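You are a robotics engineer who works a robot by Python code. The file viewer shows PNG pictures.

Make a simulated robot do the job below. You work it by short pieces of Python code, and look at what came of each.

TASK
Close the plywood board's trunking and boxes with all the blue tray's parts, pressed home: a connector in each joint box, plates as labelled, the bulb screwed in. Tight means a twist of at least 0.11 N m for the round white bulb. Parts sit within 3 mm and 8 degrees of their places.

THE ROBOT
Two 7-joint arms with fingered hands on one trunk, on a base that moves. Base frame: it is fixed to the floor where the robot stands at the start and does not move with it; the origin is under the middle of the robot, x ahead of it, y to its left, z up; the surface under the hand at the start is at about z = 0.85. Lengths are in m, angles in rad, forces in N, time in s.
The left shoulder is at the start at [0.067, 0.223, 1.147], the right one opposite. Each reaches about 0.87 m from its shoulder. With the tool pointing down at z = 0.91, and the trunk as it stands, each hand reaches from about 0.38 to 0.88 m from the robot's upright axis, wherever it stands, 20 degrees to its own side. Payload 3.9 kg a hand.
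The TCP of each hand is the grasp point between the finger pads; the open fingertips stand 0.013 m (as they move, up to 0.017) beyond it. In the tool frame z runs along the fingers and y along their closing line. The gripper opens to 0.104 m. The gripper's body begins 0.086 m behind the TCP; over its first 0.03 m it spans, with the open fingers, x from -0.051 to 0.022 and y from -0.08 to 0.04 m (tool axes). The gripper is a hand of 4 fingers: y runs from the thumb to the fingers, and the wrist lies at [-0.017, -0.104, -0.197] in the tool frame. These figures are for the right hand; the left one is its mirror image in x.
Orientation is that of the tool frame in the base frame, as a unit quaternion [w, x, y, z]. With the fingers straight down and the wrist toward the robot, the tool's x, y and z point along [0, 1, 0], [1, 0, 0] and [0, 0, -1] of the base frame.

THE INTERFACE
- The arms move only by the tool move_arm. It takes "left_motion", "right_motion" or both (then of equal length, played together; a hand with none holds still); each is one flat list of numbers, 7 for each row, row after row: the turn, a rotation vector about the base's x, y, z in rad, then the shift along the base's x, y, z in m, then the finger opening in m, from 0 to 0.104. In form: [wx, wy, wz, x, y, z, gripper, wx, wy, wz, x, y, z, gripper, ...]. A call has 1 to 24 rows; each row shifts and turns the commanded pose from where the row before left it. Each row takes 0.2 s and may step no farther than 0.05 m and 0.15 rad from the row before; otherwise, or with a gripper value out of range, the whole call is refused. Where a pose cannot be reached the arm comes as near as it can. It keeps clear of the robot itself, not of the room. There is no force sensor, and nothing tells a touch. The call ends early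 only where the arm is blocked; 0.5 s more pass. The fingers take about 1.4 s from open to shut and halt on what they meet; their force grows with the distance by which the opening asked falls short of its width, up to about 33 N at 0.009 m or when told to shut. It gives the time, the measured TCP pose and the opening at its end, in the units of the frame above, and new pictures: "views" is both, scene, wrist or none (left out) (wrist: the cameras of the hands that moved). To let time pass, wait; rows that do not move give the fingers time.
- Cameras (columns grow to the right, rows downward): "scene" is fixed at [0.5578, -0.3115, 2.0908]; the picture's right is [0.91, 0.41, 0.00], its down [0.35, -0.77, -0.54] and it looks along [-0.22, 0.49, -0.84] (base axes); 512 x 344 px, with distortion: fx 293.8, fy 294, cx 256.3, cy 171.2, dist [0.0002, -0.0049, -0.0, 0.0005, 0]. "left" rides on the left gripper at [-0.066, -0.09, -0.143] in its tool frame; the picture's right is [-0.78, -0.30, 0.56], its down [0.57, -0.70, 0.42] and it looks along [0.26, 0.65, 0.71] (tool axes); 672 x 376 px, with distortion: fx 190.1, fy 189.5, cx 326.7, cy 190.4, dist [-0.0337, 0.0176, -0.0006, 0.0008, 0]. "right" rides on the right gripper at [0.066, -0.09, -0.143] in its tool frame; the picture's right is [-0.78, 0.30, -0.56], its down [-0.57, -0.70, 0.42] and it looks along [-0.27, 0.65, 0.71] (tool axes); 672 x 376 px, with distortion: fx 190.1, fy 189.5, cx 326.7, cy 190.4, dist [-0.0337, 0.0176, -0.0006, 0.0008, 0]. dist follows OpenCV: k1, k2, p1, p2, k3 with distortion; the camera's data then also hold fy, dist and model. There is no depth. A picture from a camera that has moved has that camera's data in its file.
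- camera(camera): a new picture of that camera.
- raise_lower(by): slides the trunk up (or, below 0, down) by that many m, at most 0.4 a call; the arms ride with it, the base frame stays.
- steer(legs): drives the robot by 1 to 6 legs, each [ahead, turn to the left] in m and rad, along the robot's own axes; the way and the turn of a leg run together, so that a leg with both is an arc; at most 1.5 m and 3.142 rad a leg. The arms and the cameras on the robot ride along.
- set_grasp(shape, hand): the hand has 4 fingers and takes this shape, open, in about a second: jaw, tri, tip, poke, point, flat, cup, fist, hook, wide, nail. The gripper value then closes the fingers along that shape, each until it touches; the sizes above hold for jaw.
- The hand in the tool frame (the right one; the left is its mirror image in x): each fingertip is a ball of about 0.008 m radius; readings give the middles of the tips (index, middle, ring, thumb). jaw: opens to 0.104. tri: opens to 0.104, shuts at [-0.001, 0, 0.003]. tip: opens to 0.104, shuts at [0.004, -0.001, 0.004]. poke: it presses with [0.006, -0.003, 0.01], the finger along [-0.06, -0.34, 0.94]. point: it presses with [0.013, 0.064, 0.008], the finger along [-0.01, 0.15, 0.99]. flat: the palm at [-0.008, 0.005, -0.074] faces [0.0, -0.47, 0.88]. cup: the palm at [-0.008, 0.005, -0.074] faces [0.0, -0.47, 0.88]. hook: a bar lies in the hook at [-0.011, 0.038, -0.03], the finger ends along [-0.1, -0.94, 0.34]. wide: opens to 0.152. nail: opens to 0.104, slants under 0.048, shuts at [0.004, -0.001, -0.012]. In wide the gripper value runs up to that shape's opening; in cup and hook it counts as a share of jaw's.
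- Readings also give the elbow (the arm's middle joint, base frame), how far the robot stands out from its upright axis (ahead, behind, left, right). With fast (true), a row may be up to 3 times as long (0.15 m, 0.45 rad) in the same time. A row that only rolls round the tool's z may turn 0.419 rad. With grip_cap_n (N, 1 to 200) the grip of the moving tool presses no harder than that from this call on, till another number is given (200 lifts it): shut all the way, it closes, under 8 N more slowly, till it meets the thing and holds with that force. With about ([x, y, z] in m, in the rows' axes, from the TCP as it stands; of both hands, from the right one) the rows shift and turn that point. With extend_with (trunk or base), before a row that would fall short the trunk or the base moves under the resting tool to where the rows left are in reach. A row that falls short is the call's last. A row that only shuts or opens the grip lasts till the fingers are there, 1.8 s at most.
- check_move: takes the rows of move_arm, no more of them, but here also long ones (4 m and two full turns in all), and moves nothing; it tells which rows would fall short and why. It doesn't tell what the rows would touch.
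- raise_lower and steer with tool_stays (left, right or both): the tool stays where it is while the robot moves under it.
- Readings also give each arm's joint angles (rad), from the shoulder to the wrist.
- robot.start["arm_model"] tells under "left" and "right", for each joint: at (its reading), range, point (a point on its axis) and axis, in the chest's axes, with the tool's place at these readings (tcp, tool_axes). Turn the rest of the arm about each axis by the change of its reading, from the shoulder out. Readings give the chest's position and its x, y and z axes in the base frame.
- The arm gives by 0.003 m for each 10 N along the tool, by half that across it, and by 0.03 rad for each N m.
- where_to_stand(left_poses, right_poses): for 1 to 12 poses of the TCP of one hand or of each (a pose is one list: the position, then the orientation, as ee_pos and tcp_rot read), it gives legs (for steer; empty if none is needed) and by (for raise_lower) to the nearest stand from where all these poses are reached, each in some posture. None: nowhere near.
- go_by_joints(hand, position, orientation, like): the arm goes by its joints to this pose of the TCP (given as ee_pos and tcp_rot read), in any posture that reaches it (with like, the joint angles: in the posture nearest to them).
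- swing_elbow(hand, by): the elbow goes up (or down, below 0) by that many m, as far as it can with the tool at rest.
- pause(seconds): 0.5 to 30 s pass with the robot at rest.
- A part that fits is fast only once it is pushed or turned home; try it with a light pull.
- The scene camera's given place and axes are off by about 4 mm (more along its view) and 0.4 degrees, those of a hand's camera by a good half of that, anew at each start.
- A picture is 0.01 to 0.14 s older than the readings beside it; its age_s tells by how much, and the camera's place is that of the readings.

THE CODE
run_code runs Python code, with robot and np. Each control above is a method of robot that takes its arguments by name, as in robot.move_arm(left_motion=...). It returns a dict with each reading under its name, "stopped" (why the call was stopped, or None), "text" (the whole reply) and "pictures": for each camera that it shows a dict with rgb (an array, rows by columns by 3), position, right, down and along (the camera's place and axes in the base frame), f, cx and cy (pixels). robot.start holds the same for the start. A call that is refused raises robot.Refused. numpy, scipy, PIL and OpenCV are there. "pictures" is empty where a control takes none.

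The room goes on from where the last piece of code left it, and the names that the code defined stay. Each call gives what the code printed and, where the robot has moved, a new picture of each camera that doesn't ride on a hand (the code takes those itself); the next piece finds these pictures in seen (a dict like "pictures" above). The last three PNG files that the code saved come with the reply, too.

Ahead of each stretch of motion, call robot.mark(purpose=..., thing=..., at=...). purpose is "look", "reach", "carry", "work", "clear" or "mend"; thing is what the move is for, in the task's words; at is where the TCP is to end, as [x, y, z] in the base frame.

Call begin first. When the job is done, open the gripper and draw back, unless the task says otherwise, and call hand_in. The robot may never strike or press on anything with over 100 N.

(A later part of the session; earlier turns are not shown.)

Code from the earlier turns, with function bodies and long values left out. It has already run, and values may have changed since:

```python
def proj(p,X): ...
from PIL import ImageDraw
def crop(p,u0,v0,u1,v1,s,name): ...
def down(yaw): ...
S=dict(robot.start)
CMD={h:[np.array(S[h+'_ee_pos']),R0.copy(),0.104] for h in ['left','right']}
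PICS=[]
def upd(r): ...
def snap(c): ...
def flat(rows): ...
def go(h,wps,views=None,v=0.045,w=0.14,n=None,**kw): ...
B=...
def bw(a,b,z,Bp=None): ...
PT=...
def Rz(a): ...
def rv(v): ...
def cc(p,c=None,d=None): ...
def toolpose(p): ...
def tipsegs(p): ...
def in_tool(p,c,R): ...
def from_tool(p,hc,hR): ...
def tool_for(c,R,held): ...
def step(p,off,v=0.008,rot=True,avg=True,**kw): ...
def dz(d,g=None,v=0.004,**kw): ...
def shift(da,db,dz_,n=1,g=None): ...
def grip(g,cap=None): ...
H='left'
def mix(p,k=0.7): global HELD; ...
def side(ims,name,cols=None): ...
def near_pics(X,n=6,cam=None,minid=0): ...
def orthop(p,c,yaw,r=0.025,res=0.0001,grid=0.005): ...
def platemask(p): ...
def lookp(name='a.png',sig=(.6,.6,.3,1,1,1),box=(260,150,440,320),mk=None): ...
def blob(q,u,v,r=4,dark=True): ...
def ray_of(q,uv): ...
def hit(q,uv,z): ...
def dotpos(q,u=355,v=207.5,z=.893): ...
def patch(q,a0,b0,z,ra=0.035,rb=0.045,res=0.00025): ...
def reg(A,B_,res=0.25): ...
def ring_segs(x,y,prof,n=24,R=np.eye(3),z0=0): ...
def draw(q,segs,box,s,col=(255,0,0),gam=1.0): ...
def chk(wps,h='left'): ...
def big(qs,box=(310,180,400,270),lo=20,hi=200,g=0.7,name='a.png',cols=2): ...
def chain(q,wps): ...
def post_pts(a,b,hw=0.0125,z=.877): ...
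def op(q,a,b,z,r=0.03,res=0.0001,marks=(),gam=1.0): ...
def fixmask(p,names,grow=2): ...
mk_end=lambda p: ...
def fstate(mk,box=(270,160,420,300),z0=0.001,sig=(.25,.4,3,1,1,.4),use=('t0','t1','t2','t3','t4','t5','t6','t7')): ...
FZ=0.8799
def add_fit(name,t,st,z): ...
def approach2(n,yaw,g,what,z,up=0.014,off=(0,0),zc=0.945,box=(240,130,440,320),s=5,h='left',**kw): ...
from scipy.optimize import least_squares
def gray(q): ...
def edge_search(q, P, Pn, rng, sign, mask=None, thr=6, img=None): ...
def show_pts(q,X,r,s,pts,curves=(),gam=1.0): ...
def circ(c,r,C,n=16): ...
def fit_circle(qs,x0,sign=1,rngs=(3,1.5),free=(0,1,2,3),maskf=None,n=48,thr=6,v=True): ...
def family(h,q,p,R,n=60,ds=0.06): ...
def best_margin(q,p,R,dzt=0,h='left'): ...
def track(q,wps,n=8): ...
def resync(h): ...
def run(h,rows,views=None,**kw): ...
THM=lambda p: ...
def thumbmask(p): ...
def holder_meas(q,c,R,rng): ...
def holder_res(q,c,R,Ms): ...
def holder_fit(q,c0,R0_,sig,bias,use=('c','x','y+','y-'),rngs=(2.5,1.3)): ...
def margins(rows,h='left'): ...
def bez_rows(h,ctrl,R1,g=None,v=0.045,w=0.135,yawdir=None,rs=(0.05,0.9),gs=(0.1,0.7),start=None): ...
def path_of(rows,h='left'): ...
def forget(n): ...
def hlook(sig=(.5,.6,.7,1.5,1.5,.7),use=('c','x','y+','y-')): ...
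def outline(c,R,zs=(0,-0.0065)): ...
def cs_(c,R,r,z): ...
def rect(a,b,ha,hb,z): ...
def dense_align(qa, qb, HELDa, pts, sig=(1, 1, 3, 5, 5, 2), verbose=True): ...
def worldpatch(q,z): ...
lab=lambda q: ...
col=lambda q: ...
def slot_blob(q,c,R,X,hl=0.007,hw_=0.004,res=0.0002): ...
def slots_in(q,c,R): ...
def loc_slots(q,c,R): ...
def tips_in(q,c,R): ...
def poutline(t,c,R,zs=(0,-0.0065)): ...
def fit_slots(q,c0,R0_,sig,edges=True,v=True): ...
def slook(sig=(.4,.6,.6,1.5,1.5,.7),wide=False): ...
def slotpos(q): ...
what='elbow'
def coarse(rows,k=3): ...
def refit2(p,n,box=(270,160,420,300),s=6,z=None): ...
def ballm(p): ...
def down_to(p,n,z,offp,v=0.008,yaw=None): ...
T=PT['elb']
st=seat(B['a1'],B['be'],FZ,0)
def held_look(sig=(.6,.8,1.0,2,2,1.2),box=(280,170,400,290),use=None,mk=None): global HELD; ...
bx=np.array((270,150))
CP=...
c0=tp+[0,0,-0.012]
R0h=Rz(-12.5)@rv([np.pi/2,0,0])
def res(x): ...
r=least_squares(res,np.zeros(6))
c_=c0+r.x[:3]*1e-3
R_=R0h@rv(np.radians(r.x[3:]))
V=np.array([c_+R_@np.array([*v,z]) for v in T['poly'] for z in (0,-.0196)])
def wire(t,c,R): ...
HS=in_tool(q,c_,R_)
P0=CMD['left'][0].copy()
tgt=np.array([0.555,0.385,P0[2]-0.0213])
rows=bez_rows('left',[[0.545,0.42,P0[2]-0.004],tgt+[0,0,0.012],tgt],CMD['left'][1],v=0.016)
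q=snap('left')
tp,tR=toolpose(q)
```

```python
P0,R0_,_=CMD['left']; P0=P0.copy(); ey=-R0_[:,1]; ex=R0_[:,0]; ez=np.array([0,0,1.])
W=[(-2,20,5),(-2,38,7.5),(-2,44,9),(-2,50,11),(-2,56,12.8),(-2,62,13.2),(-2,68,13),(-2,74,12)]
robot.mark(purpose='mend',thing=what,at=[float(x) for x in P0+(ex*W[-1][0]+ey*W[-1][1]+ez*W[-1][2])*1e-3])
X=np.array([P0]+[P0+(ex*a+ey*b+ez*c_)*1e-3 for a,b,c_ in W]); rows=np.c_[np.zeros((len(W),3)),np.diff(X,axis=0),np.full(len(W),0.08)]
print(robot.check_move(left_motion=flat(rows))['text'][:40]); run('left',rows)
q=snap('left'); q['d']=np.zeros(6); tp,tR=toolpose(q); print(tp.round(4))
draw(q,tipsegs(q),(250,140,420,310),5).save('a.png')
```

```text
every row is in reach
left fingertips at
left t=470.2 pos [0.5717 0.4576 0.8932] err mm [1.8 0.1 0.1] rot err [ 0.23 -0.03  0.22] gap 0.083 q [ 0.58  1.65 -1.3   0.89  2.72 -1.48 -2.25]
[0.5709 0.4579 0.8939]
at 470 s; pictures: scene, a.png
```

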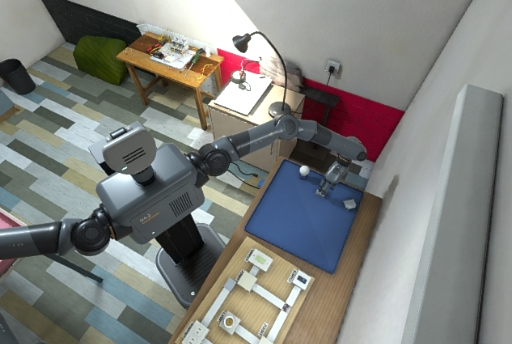

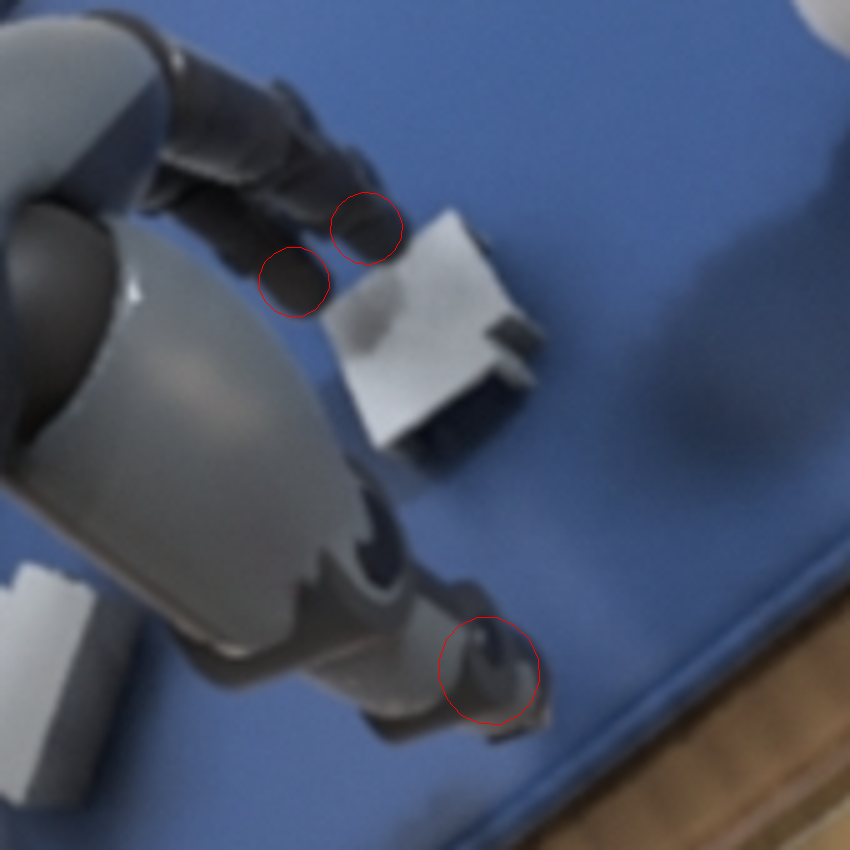

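```python
cg=hit(q,(250+415/5,140+320/5),.8701); PT['elb'].update(x=cg[0],y=cg[1],yaw=-13)
c,Rp=refit2(q,'elb',box=(280,150,400,270),s=7)
PI={x['id']:x for x in PICS}
cE=bw(B['a1'],B['be']-0.05,.88); L=near_pics(cE,400); print([(l[0],l[1],l[4]) for l in L[:10]])
side([orthop(PI[i],bw(B['a1'],B['be'],.877),B['yaw'],r=0.12,res=0.0004,grid=0.02) for i in (L[0][1],L[5][1],243,L[-1][1])],'b.png',2)
```

```text
held dx [ 4.65 -3.65  0.   -0.   -0.    3.11] sd [0.15 0.22 0.02 0.02 0.02 0.3 ] {'t0': (24, 0.25), 't1': (18, -0.09), 't2': (2, 0.6), 't3': (2, -0.04), 't4': (18, -0.0), 't5': (25, 0.04)}
{'x': 0.5625, 'y': 0.4228, 'yaw': -9.8923}
in tool [-0.46 36.31 23.53] rot [ 0.04 -0.37  2.94] k 90
tips [array([ -9.9, -10.7,  19.4]), array([ 11.4, -12.1,  19.1]), array([ 4.2, 84.7, 21.6])]
[(0.172, 164, [-0.087, 0.038, 0.144]), (0.173, 165, [-0.085, 0.037, 0.146]), (0.174, 163, [-0.085, 0.037, 0.147]), (0.18, 161, [-0.085, 0.037, 0.155]), (0.182, 160, [-0.084, 0.037, 0.157]), (0.182, 162, [-0.086, 0.037, 0.156]), (0.189, 159, [-0.086, 0.03, 0.166]), (0.195, 183, [-0.069, 0.104, 0.15]), (0.196, 184, [-0.069, 0.104, 0.15]), (0.197, 182, [-0.068, 0.102, 0.155])]
at 470 s; pictures: a.png, b.png
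```

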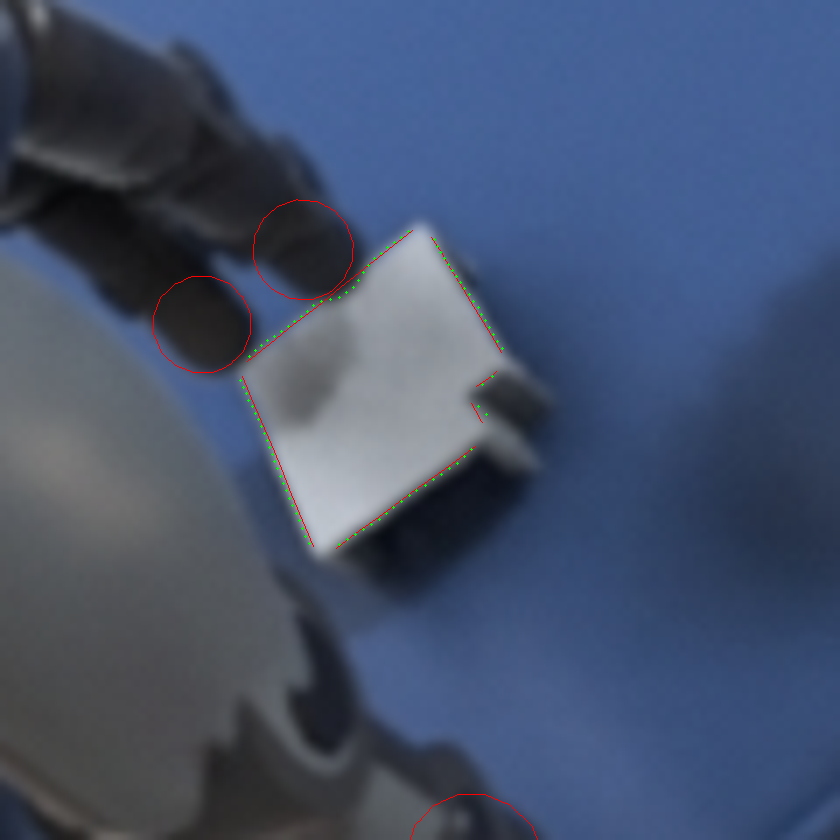

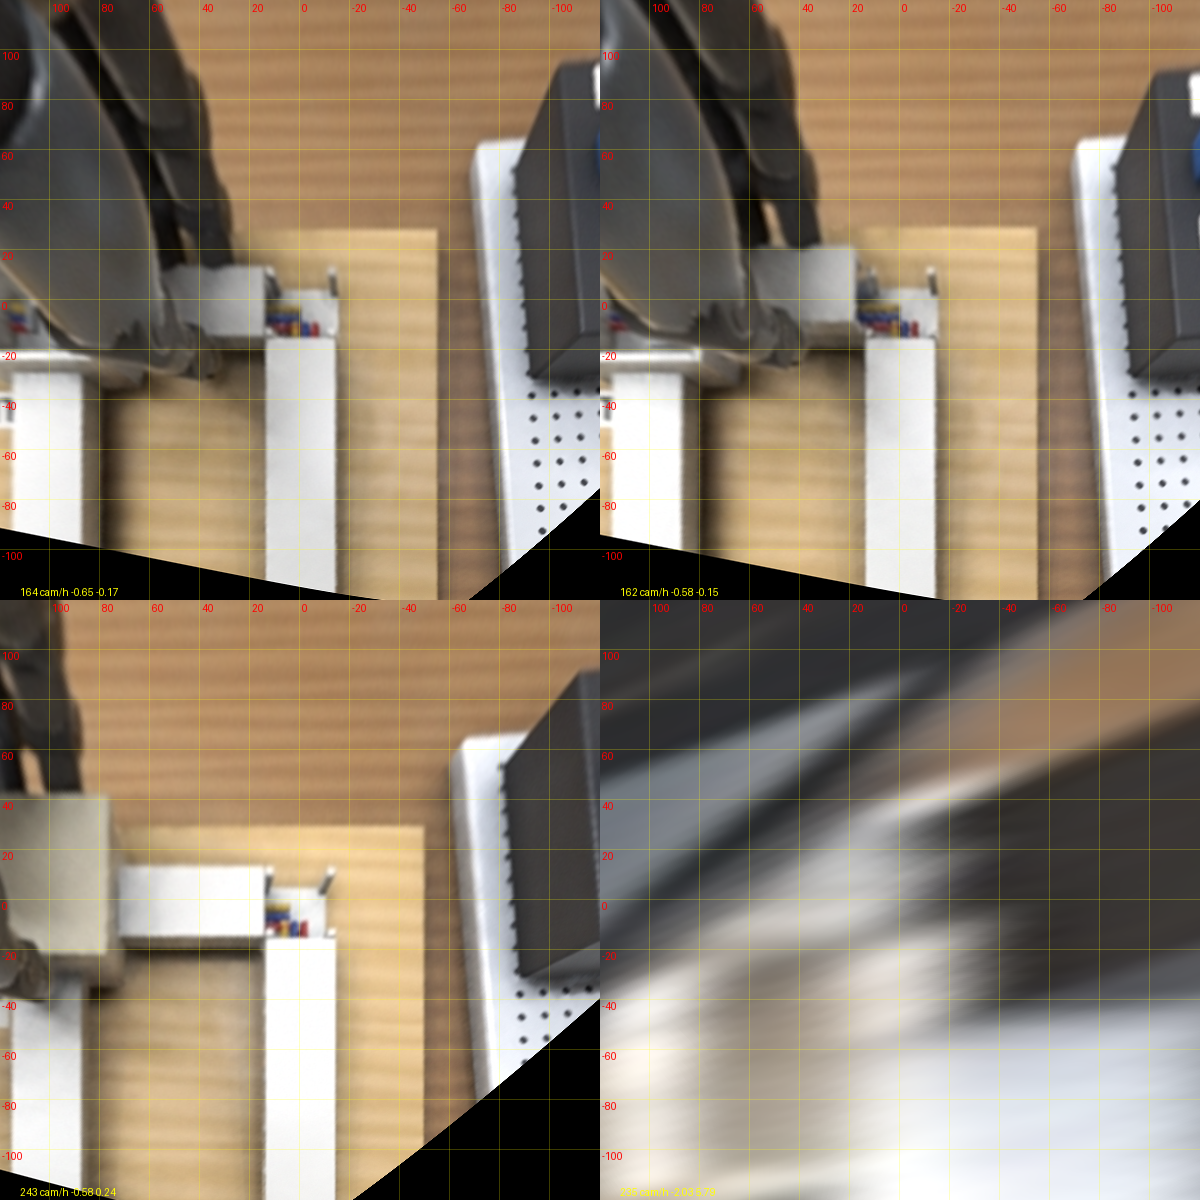

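```python
t=PT['elb']; R=down(t['yaw']-45); tgt=np.array([t['x'],t['y'],0.893])+Rz(t['yaw'])@np.array([-1,1,0])*0.0057/np.sqrt(2)
robot.mark(purpose='reach',thing=what,at=[float(tgt[0]),float(tgt[1]),0.873])
P0=CMD['left'][0]
rows=bez_rows('left',[P0+[0,-0.005,0.008],tgt+[0,0,0.008],tgt],R,g=0.053,v=0.02,rs=(0.0,0.95),gs=(0.0,0.8))
print(len(rows),robot.check_move(left_motion=flat(np.vstack([rows,[0,0,0,0,0,-0.021,0.053]])))['text'][:200],*margins(rows)); run('left',rows)
q=snap('left'); q['d']=np.zeros(6); print(toolpose(q)[0].round(4),((toolpose(q)[0]-CMD['left'][0])*1e3).round(1)); c,Rp=refit2(q,'elb')
```

```text
9 every row is in reach
left fingertips at the last pose, as now bent (base frame): [[0.578, 0.382, 0.868], [0.596, 0.394, 0.868], [0.58, 0.45, 0.926], [0.531, 0.467, 0.87]] [0.27, 0.38, 0.48, 0.5, 0.5, 0.42, 0.43, 0.46, 0.49] [-0.67  1.09  0.6   1.58  1.81 -1.16 -1.08]
left t=472.6 pos [0.561  0.4259 0.8918] err mm [ 1.8 -1.5 -1.2] rot err [ 0.29 -0.15  0.06] gap 0.0533 q [-1.18  1.68  0.52  1.44  2.7  -0.78 -1.49]
[0.5591 0.4273 0.8921] [-0.  -0.1 -0.9]
held dx [-0.27 -0.88  0.   -0.   -0.    0.28] sd [0.22 0.18 0.02 0.02 0.02 0.32] {'t0': (19, 0.06), 't3': (2, -0.04), 't4': (18, 0.14), 't5': (25, 0.05)}
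{'x': 0.562, 'y': 0.422, 'yaw': -9.6101}
in tool [-0.85  6.08 22.03] rot [ -0.21  -0.11 -44.95] k 90
tips [array([ 14.3, -27.1,  18.3]), array([ 28.6, -11.4,  18. ]), array([-29.2,  29.5,  18.7])]
at 473 s; pictures: scene, a.png
```

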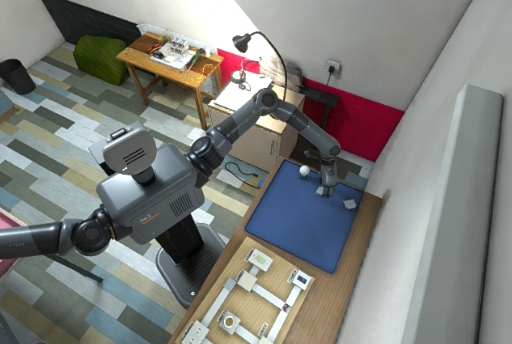

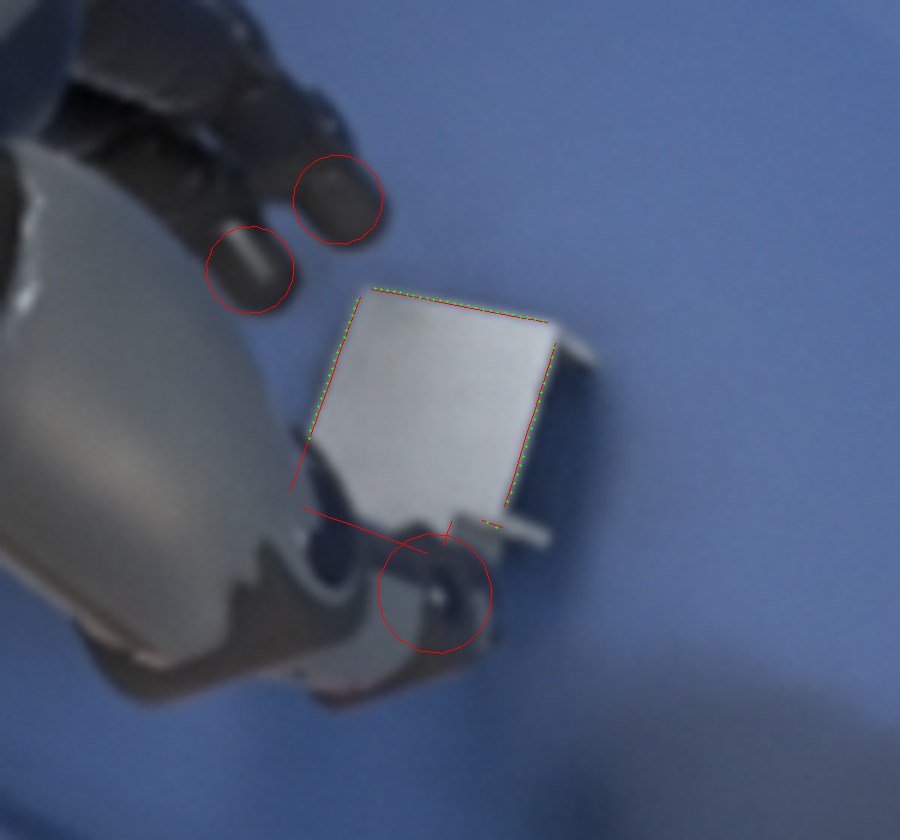

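```python
P0=CMD['left'][0]; R=CMD['left'][1]; Se=bw(B['a1'],B['be'],0.883)
chk([(P0+[0,0,-0.02],R),(P0+[0,0,0.012],R),(P0+[0,-0.1,0.06],R),([0.53,0.0,0.97],R),(Se+[0,0,0.07],down(-53)),(Se,down(-53))])
```

```text
every row is in reach
left fingertips at the last pose, as now bent (base frame): [[0.569, -0.406, 0.879], [0.585, -0.393, 0.879], [0.575, -0.349, 0.937], [0.534, -0.345, 0.881]]
at 473 s; pictures: scene
```

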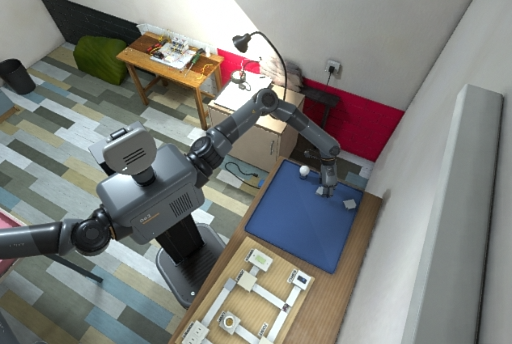

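```python
q=down_to(q,'elb',0.8724,(-3.9,3.9),v=0.007)
c,Rp=refit2(q,'elb')
if toolpose(q)[0][2]<0.8742:
    grip(0.0,7); upd(robot.pause(seconds=0.5))
    G1=snap('left'); G1['d']=np.zeros(6); print(toolpose(G1)[0].round(4),S['left_finger_gap'],np.round(G1['tips'][[0,1,3]]*1e3,1).tolist())
    c,Rp=refit2(G1,'elb'); T=PT['elb']; HELD=in_tool(G1,c,Rp); H1=HELD
```

```text
left t=473.7 pos [0.5585 0.4279 0.8735] err mm [-0.4  1.4  0.2] rot err [ 0.29 -0.15  0.06] gap 0.0536 q [-0.97  1.62  0.34  1.44  2.61 -0.78 -1.46]
at [0.5587 0.4268 0.8727] [-0.1  0.2 -0.6]
held dx [ 0.78  0.52  0.   -0.   -0.   -0.25] sd [0.2  0.17 0.02 0.02 0.02 0.32] {'t0': (11, 0.07), 't2': (2, 0.01), 't3': (2, -0.36), 't4': (18, 0.44), 't5': (25, -0.05)}
{'x': 0.5629, 'y': 0.4223, 'yaw': -9.8552}
in tool [0.8  6.02 2.59] rot [-0.19  0.11 44.83] k 0
tips [array([ 13.3, -28.2,  -1.1]), array([ 27.6, -12.5,  -1.5]), array([-30.4,  28.2,  -0.7])]
left t=474.8 pos [0.5584 0.4278 0.8735] err mm [-0.5  1.3  0.2] rot err [ 0.29 -0.15  0.06] gap 0.0404 q [-0.98  1.62  0.34  1.44  2.61 -0.78 -1.46]
[0.5588 0.4266 0.8728] 0.0389 [[-9.5, 26.8, 3.7], [10.9, 25.4, 3.9], [0.5, -28.8, 3.2]]
held dx [-0.93  0.89  0.   -0.   -0.    1.08] sd [0.24 0.17 0.02 0.02 0.02 0.34] {'t0': (10, 0.14), 't4': (16, 0.37), 't5': (25, -0.02)}
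{'x': 0.5621, 'y': 0.4234, 'yaw': -8.7773}
in tool [0.86 4.57 2.7 ] rot [ -0.22  -0.07 -44.09] k 90
tips [array([  8. , -23.2,  -1. ]), array([21.7, -8. , -1.2]), array([-23.5,  23.7,  -0.5])]
at 475 s; pictures: scene, a.png
```

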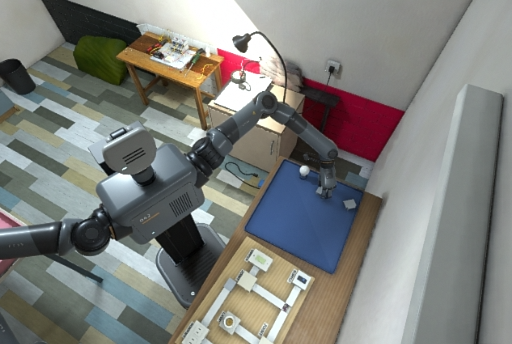

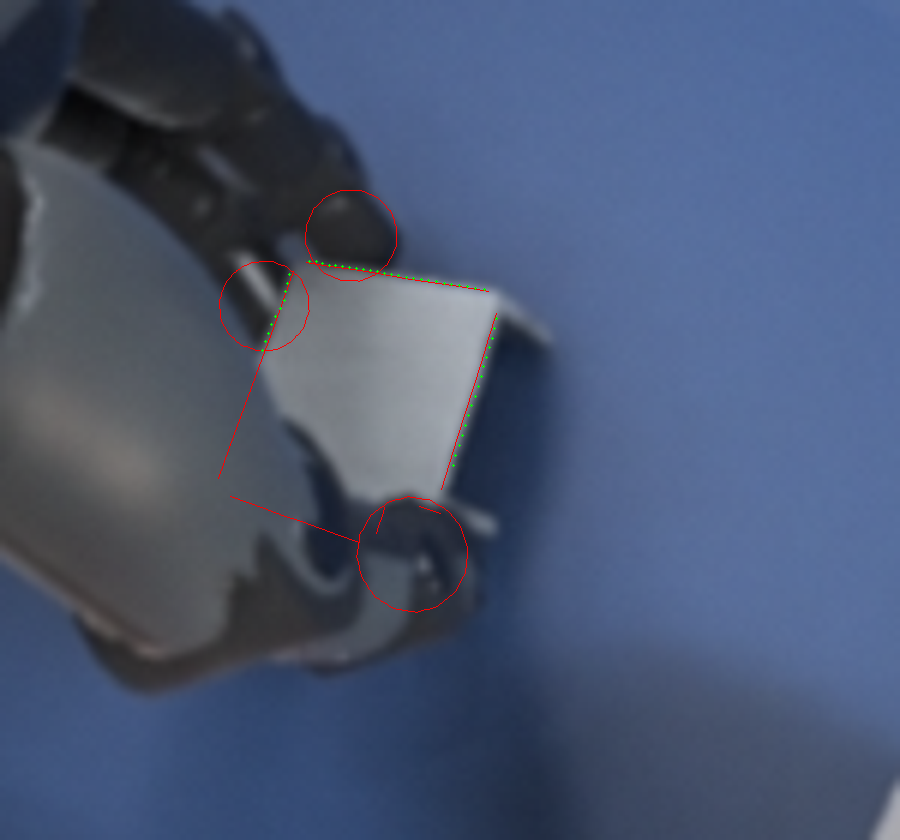

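```python
robot.mark(purpose='carry',thing=what,at=[float(x) for x in st[0]+[0,0,0.003]])
go('left',[(CMD['left'][0]+[0,-0.004,0.03],None,None)],v=0.01)
G3=held_look(sig=(.6,.6,.7,1.5,1.5,1.0),use=('t0','t4','t5'))
```

```text
left t=476.6 pos [0.5573 0.4216 0.9044] err mm [-1.6 -0.9  1.1] rot err [ 0.29 -0.15  0.06] gap 0.0389 q [-1.12  1.55  0.59  1.53  2.46 -0.82 -1.33]
held dx [-0.06  0.05 -0.05 -0.57 -0.51  0.04] sd [0.42 0.22 0.51 0.98 0.91 0.42] {'t0': (10, 0.03), 't4': (16, 0.04), 't5': (24, -0.04)}
in tool [0.85 4.5  2.75] rot [ 4.000e-02 -8.100e-01 -4.404e+01] k 90
0.0389 [[-9.5, 26.8, 3.7], [10.9, 25.4, 3.9], [0.5, -28.8, 3.2]]
at 477 s; pictures: scene, a.png
```

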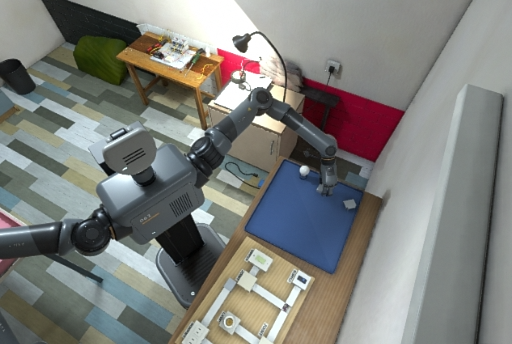

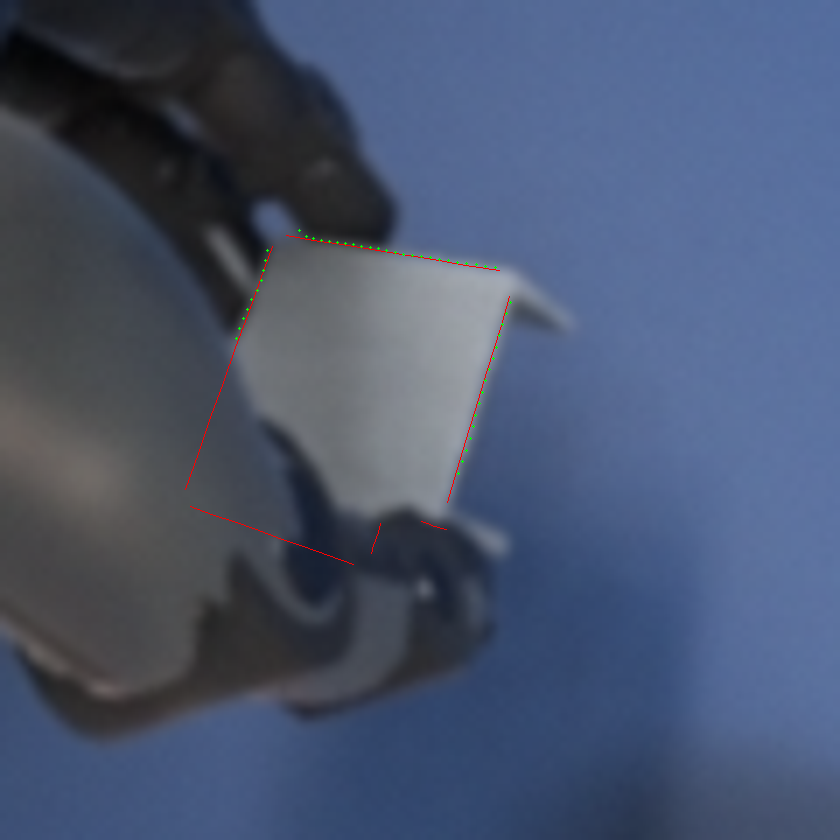

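```python
HELD=(0.5*(HELD[0]+H1[0]),H1[1]); ST=st
tp_,tR_=tool_for(ST[0]+[0,0,.024],ST[1],HELD); P0=CMD['left'][0]; tgt=tp_+[0,0,0.0005]
rows=bez_rows('left',[P0+[0,-0.05,.06],[0.55,0.15,.975],[0.545,-0.15,.975],tgt+[0,0.01,.07],tgt+[0,0,.04],tgt],tR_)
tx=robot.check_move(left_motion=flat(rows[:24]))['text']; print(len(rows),tx[:200],*margins(rows)); print(path_of(rows).round(3)[[0,1,2,8,10,12,-4,-3,-2,-1]])
if tx.startswith('every'):
    forget('elb'); ERR=[]; run('left',rows)
    mkf=lambda p: thumbmask(p)|ballm(p)
    p=lookp(box=(270,160,420,300),sig=(.5,.5,.4,1,1,1),mk=mkf); print([(b['o'],len(b['idx'])) for b in p['blocks']])
```

```text
21 every row is in reach
left fingertips at the last pose, as now bent (base frame): [[0.561, -0.396, 0.903], [0.576, -0.384, 0.903], [0.573, -0.348, 0.972], [0.535, -0.346, 0.905]] [0.42, 0.48, 0.5, 0.44, 0.35, 0.29, 0.24, 0.2, 0.18, 0.18, 0.21, 0.25, 0.32, 0.41, 0.5, 0.62, 0.71, 0.75, 0.69, 0.62, 0.61] [ 0.91  0.2  -0.92  1.26  0.5  -1.09  0.6 ]
[[ 0.559  0.405  0.918]
 [ 0.558  0.366  0.934]
 [ 0.557  0.325  0.944]
 [ 0.552  0.073  0.967]
 [ 0.551 -0.011  0.969]
 [ 0.55  -0.096  0.97 ]
 [ 0.551 -0.306  0.956]
 [ 0.551 -0.346  0.944]
 [ 0.552 -0.367  0.922]
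 [ 0.552 -0.369  0.907]]
left t=481.5 pos [ 0.5527 -0.3691  0.9081] err mm [ 1.  -0.2  1. ] rot err [ 0.1   0.27 -0.03] gap 0.0387 q [ 1.    0.29 -1.06  1.28  0.6  -1.03  0.7 ]
tool vs cmd [ 1.2 -0.9  1.5] [-0.06  0.12  0.3 ] n [101, 33, 35, 42] d [-0.05 -0.11 -0.1  -1.29 -1.96  0.91] gap 0.0387
pred [ 1.33 -0.68 25.98] [-0.08  0.11  0.3 ]
held dx [-0.13  0.51 -0.15 -0.33 -0.31 -0.01] sd [0.32 0.19 0.34 0.8  0.73 0.4 ] {'t0': (10, 0.03), 't4': (16, 0.14), 't5': (22, -0.05)}
seen [ 1.2  -0.17 25.83] [-0.41 -0.21  0.29]
[('lidG', 101), ('lidE', 33), ('lidF', 35), ('cov2', 42)]
at 481 s; pictures: scene, a.png
```

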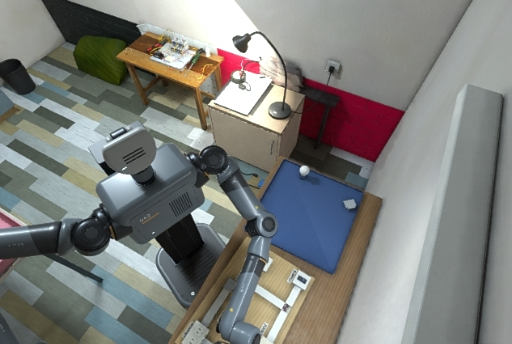

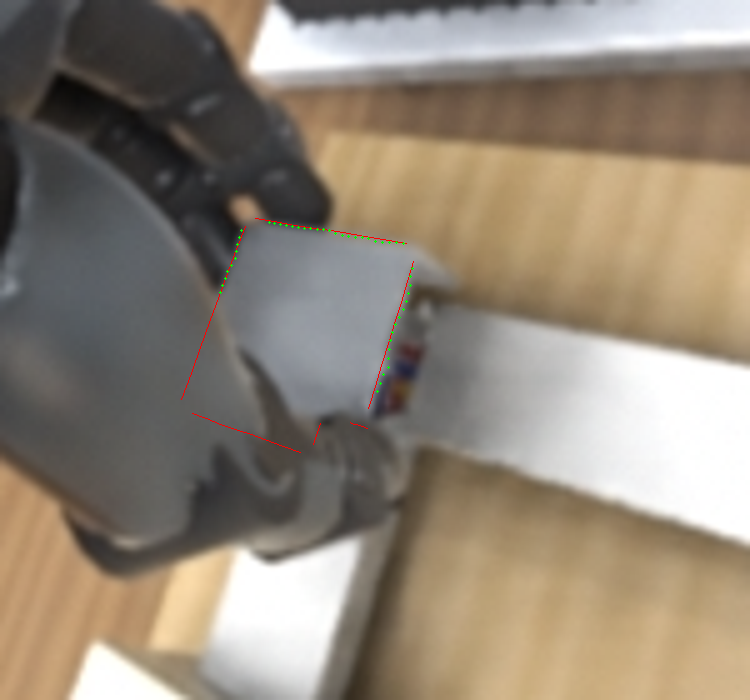

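```python
mix(p,0.4)
step(p,(0.15,-0.15,18.8),avg=False)
p=lookp(box=(270,160,420,300),sig=(.5,.5,.4,1,1,1),mk=mkf)
```

```text
left t=482.0 pos [ 0.5514 -0.3685  0.9006] err mm [ 0.7 -0.1  0.6] rot err [0.43 0.09 0.27] gap 0.0387 q [ 1.    0.28 -1.08  1.26  0.6  -1.03  0.7 ]
tool vs cmd [ 1.  -1.4  1. ] [ 0.38 -0.13  0.6 ] n [97, 30, 32, 38] d [-0.06 -0.09 -0.09 -0.91 -1.25 -0.03] gap 0.0387
pred [ 0.02 -0.7  18.27] [ 0.47 -0.18  0.3 ]
held dx [-0.07  0.32 -0.11 -0.19  0.   -0.01] sd [0.32 0.19 0.34 0.8  0.73 0.4 ] {'t0': (10, -0.01), 't4': (16, -0.06), 't5': (23, -0.03)}
seen [-0.06 -0.37 18.16] [ 0.27 -0.18  0.29]
at 482 s; pictures: scene, a.png
```

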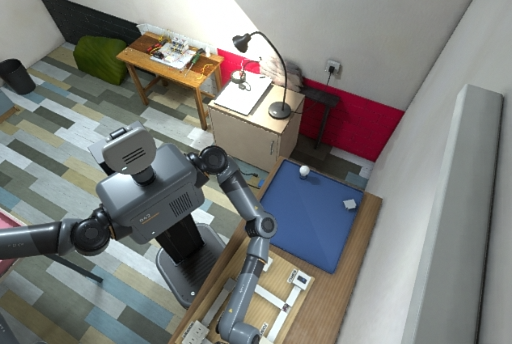

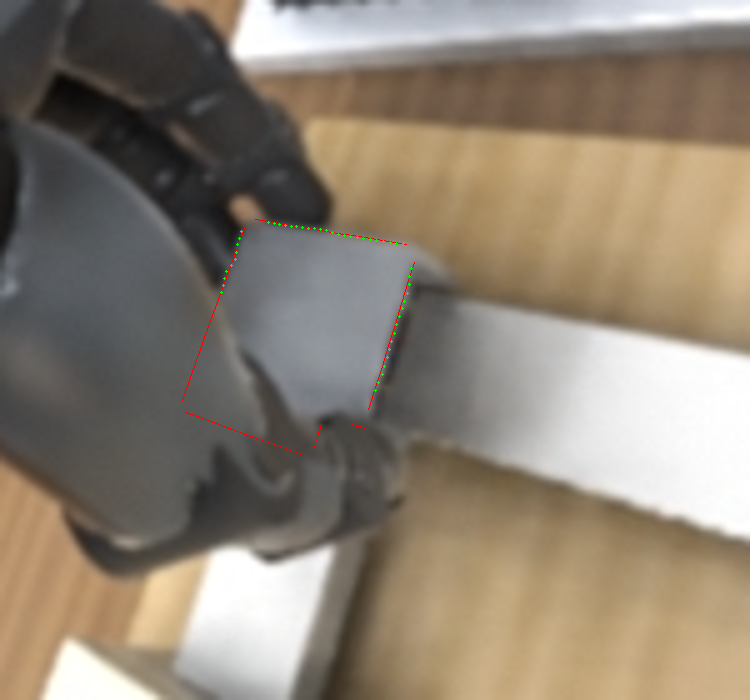

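```python
shift(0.1,0.4,-5.5,n=4)
p=lookp(box=(270,160,420,300),sig=(.5,.5,.8,2,2,1),mk=mkf)
```

```text
left t=483.0 pos [ 0.5508 -0.3698  0.8952] err mm [-0.  -1.7  0.7] rot err [ 0.46 -0.02  0.27] gap 0.0387 q [ 0.99  0.27 -1.08  1.26  0.59 -1.02  0.7 ]
tool vs cmd [ 0.4 -1.5  1. ] [ 0.5  -0.14  0.64] n [93, 29, 29, 41] d [-0.01 -0.07 -0.07 -0.92 -1.68  1.58] gap 0.0387
pred [-0.43 -0.42 12.84] [ 0.59 -0.17  0.34]
held dx [ 0.03  0.33 -0.24 -0.91  0.28  0.16] sd [0.39 0.22 0.51 1.11 1.   0.44] {'t0': (10, 0.02), 't4': (16, -0.1), 't5': (24, -0.04)}
seen [-0.39 -0.09 12.61] [-0.32  0.1   0.49]
at 483 s; pictures: scene, a.png
```

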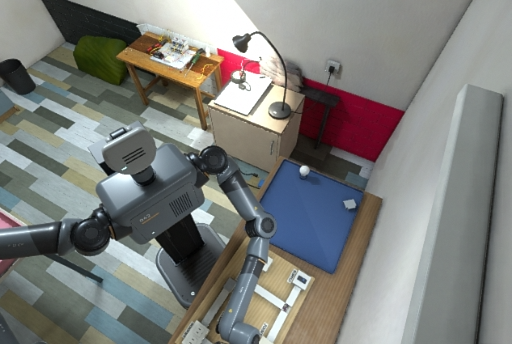

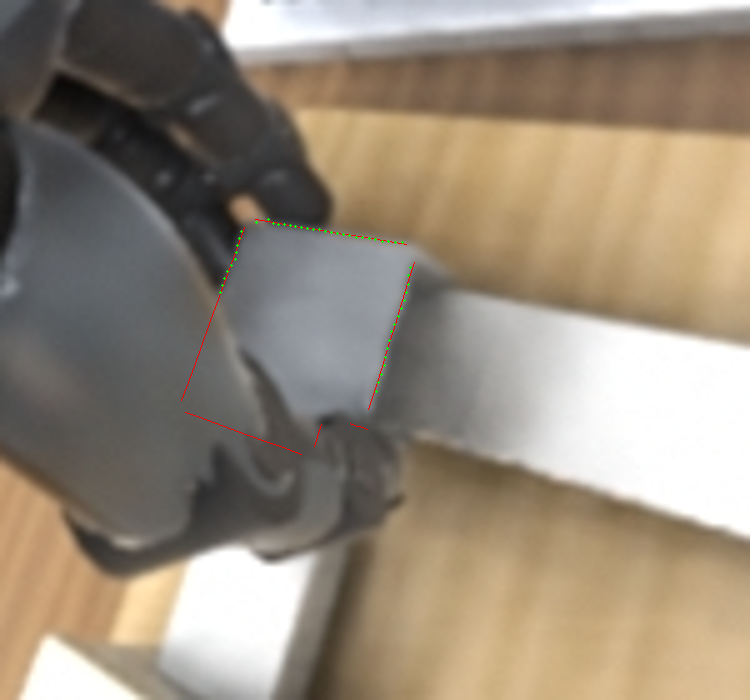

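```python
shift(0.5,0.2,-11,n=5)
p=fstate(mkf,z0=0.002,sig=(.25,.25,3,1,1,.4)); qloose=p
```

```text
left t=484.4 pos [ 0.5509 -0.3693  0.8835] err mm [-0.4 -1.4 -0. ] rot err [ 0.36 -0.05  0.27] gap 0.0385 q [ 0.98  0.26 -1.09  1.23  0.58 -0.99  0.7 ]
tool vs cmd [ 0.3 -1.8  0.7] [ 0.39 -0.19  0.58] n [87, 26, 25, 31] d [-0.07 -0.12 -0.13 -1.24 -2.65  0.34] gap 0.0385
pred [-0.04 -0.53  1.49] [ 0.49 -0.24  0.29]
held dx [ 0.01 -0.06 -0.32 -0.68  0.88  0.16] sd [0.24 0.16 0.42 0.78 0.72 0.29] {'t0': (9, -0.07), 't4': (15, -0.53), 't5': (24, 0.05)}
seatfit [ 0.01 -0.06  1.68] [-0.68  0.88  0.16] [[-9.4, 25.9, 3.4], [10.9, 25.4, 3.9], [0.5, -28.8, 3.2]]
at 484 s; pictures: scene, a.png
```

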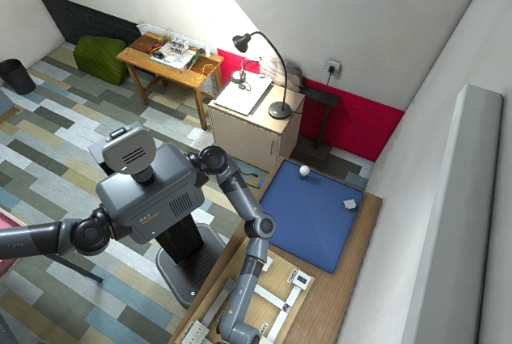

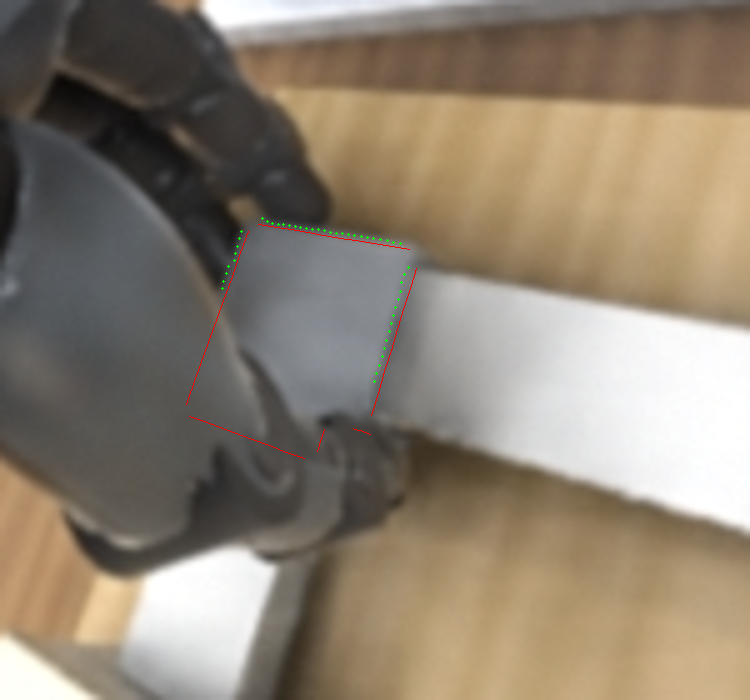

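```python
robot.mark(purpose='work',thing=what,at=[float(x) for x in tool_for(*ST,HELD)[0]])
run(H,np.array([[0,0,0,0,0.0003,-0.0007,0.0],[0,0,0,0,0,-0.0013,0.0]]+[[0,0,0,0,0,-0.0026,0.0]]*4),grip_cap_n=20)
p=fstate(mkf,z0=0.0,sig=(.25,.25,3,1,1,.4)); qpress=p
```

```text
left t=485.9 pos [ 0.5505 -0.368   0.8819] err mm [-0.8 -0.4 10.8] rot err [-0.12 -0.45  0.27] gap 0.0366 q [ 0.97  0.25 -1.09  1.21  0.57 -0.97  0.7 ]
tool vs cmd [-0.1 -2.  10.6] [-0.12 -0.37  0.6 ] n [86, 25, 25, 32] d [-0.05 -0.1  -0.1  -0.85 -1.93  0.6 ] gap 0.0366
pred [-0.39 -0.55 -0.94] [ 0.01 -0.49  0.3 ]
held dx [ 0.   -0.08  0.04 -0.62  0.99  0.29] sd [0.24 0.16 0.41 0.78 0.71 0.29] {'t0': (9, -0.1), 't4': (15, -0.37), 't5': (24, 0.06)}
seatfit [ 0.   -0.08  0.04] [-0.62  0.99  0.29] [[-10.0, 24.9, 4.5], [11.4, 25.0, 3.0], [0.3, -27.7, 2.5]]
at 486 s; pictures: scene, a.png
```

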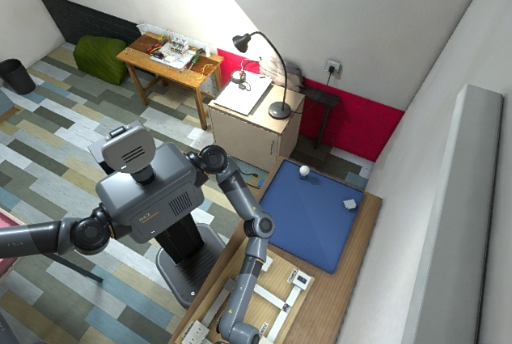

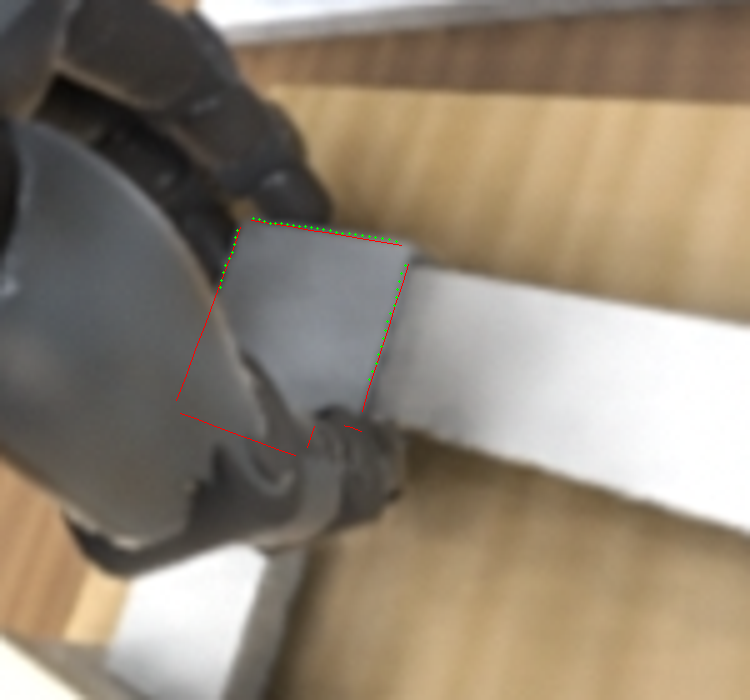

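```python
dz(12.5,v=0.004)
p=fstate(mkf,z0=0.0,sig=(.25,.25,3,1,1,.4))
```

```text
left t=487.0 pos [ 0.5505 -0.3679  0.8822] err mm [-0.8 -0.3 -1.4] rot err [0.36 0.31 0.41] gap 0.0355 q [ 0.97  0.26 -1.08  1.23  0.58 -0.99  0.7 ]
tool vs cmd [-0.1 -2.  -1. ] [0.35 0.14 0.66] n [86, 26, 25, 31] d [-0.06 -0.09 -0.12  0.01 -1.54  0.33] gap 0.0355
pred [-0.4 -0.5 -0.1] [0.4  0.08 0.36]
held dx [ 0.01 -0.06  0.05 -0.55  1.24  0.46] sd [0.24 0.16 0.42 0.79 0.71 0.29] {'t0': (10, -0.05), 't4': (13, -0.4), 't5': (25, 0.03)}
seatfit [ 0.01 -0.06  0.05] [-0.55  1.24  0.46] [[-10.0, 24.9, 4.5], [10.4, 25.4, 3.7], [0.3, -27.7, 2.5]]
at 487 s; pictures: scene, a.png
```

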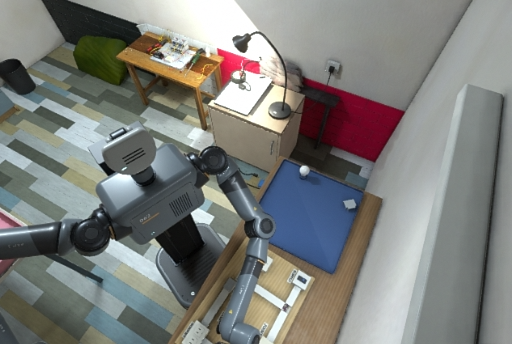

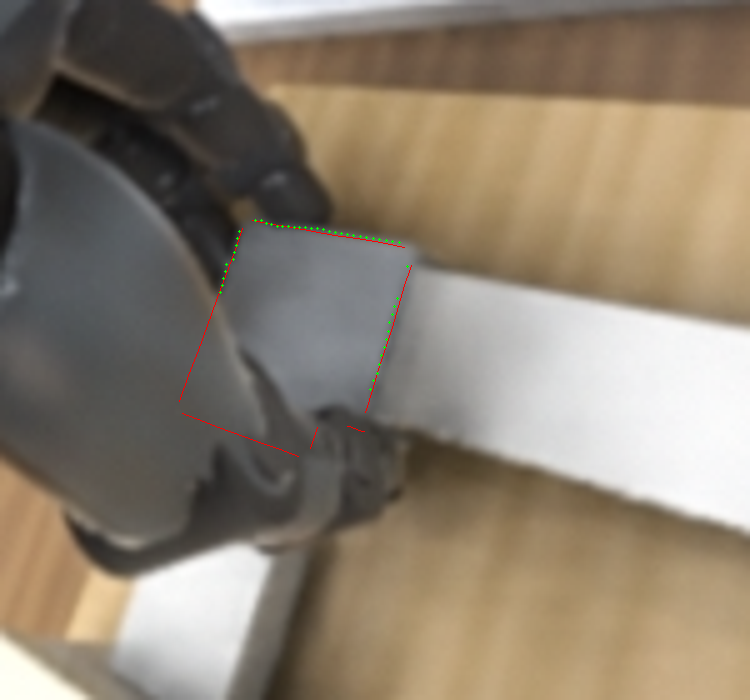

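```python
add_fit('elb',T,ST,FZ)
qs=dict(seen['scene']); qs['cam']='scene'; qs['d']=PI[5].get('d')
for uv in [(382.5,199),(372,235),(355,290),(340,340)]: print(hit(qs,uv,.848).round(3))
q7=PI[287]
for uv in [(416/2,200/2),(410/2,310/2),(404/2,600/2),(402/2,740/2)]: print('hand',hit(q7,uv,.848).round(3))
side([draw(qs,[],(330,130,512,344),4),draw(q7,[],(100,60,282,376),3)],'a.png')
```

```text
[0.836 0.514 0.848]
[0.829 0.317 0.848]
[0.818 0.061 0.848]
[ 0.811 -0.133  0.848]
hand [ 0.739 -0.875  0.848]
hand [ 0.792 -0.163  0.848]
hand [0.822 0.374 0.848]
hand [0.825 0.473 0.848]
at 487 s; pictures: a.png
```

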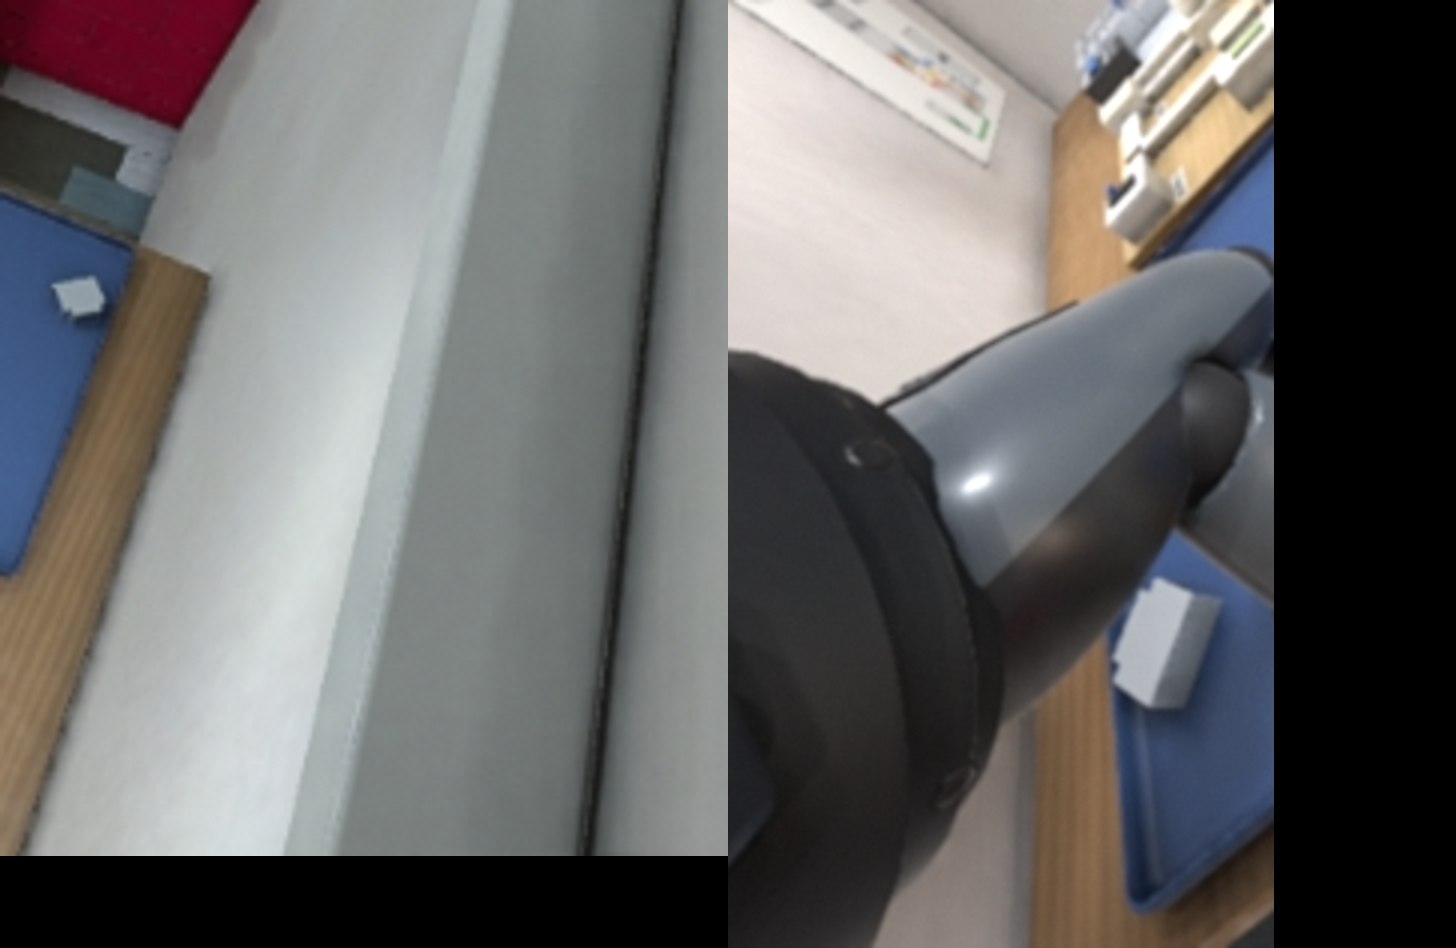

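```python
for uv in [(330+180/4,130+127/4),(330+160/4,130+185/4),(330+143/4,130+240/4)]: print('floor line',hit(qs,uv,0.0).round(3))
qc=PICS[-1]; print(qc['position'],proj(cc(qs),np.array([qc['position']])))
uvc=proj(cc(qs),np.array([qc['position']]))[0]
q5=PI[235]; pr,Rr=CMD['right'][:2]; Xc=pr+Rr@np.array([0.066,-0.09,-0.143]); u5=proj(cc(q5),np.array([Xc]))[0]; print(u5)
def mark(I,uv,box,s):
    D=ImageDraw.Draw(I); x,y=(np.array(uv)+.5-box[:2])*s; D.ellipse([x-4,y-4,x+4,y+4],outline=(255,0,0)); return I
bx=(190,290,280,344); A=mark(draw(qs,[],bx,8,gam=.7),uvc,np.array(bx),8)
L=near_pics(Xc,400); print([(l[0],l[1],l[2],l[3]) for l in L[:8]])
ims=[A]
for l in [l for l in L if l[1]>200][:3]:
    u,v=map(int,l[3]); bx=(u-45,v-45,u+45,v+45); ims.append(mark(draw(PI[l[1]] if l[1] in PI else PICS[l[1]],[],bx,8,gam=.7),proj(cc(PICS[l[1]]),np.array([Xc]))[0],np.array(bx),8))
side(ims,'a.png',2)
```

```text
floor line [0.894 1.41  0.   ]
floor line [0.888 1.247 0.   ]
floor line [0.886 1.102 0.   ]
[ 0.4444 -0.3367  1.0255] [[220.59951424 349.71927071]]
[123.09568593   6.37579639]
[(1.19, 238, 'left', [124.0, 7.0]), (1.194, 235, 'left', [123.0, 6.0])]
at 487 s; pictures: a.png
```

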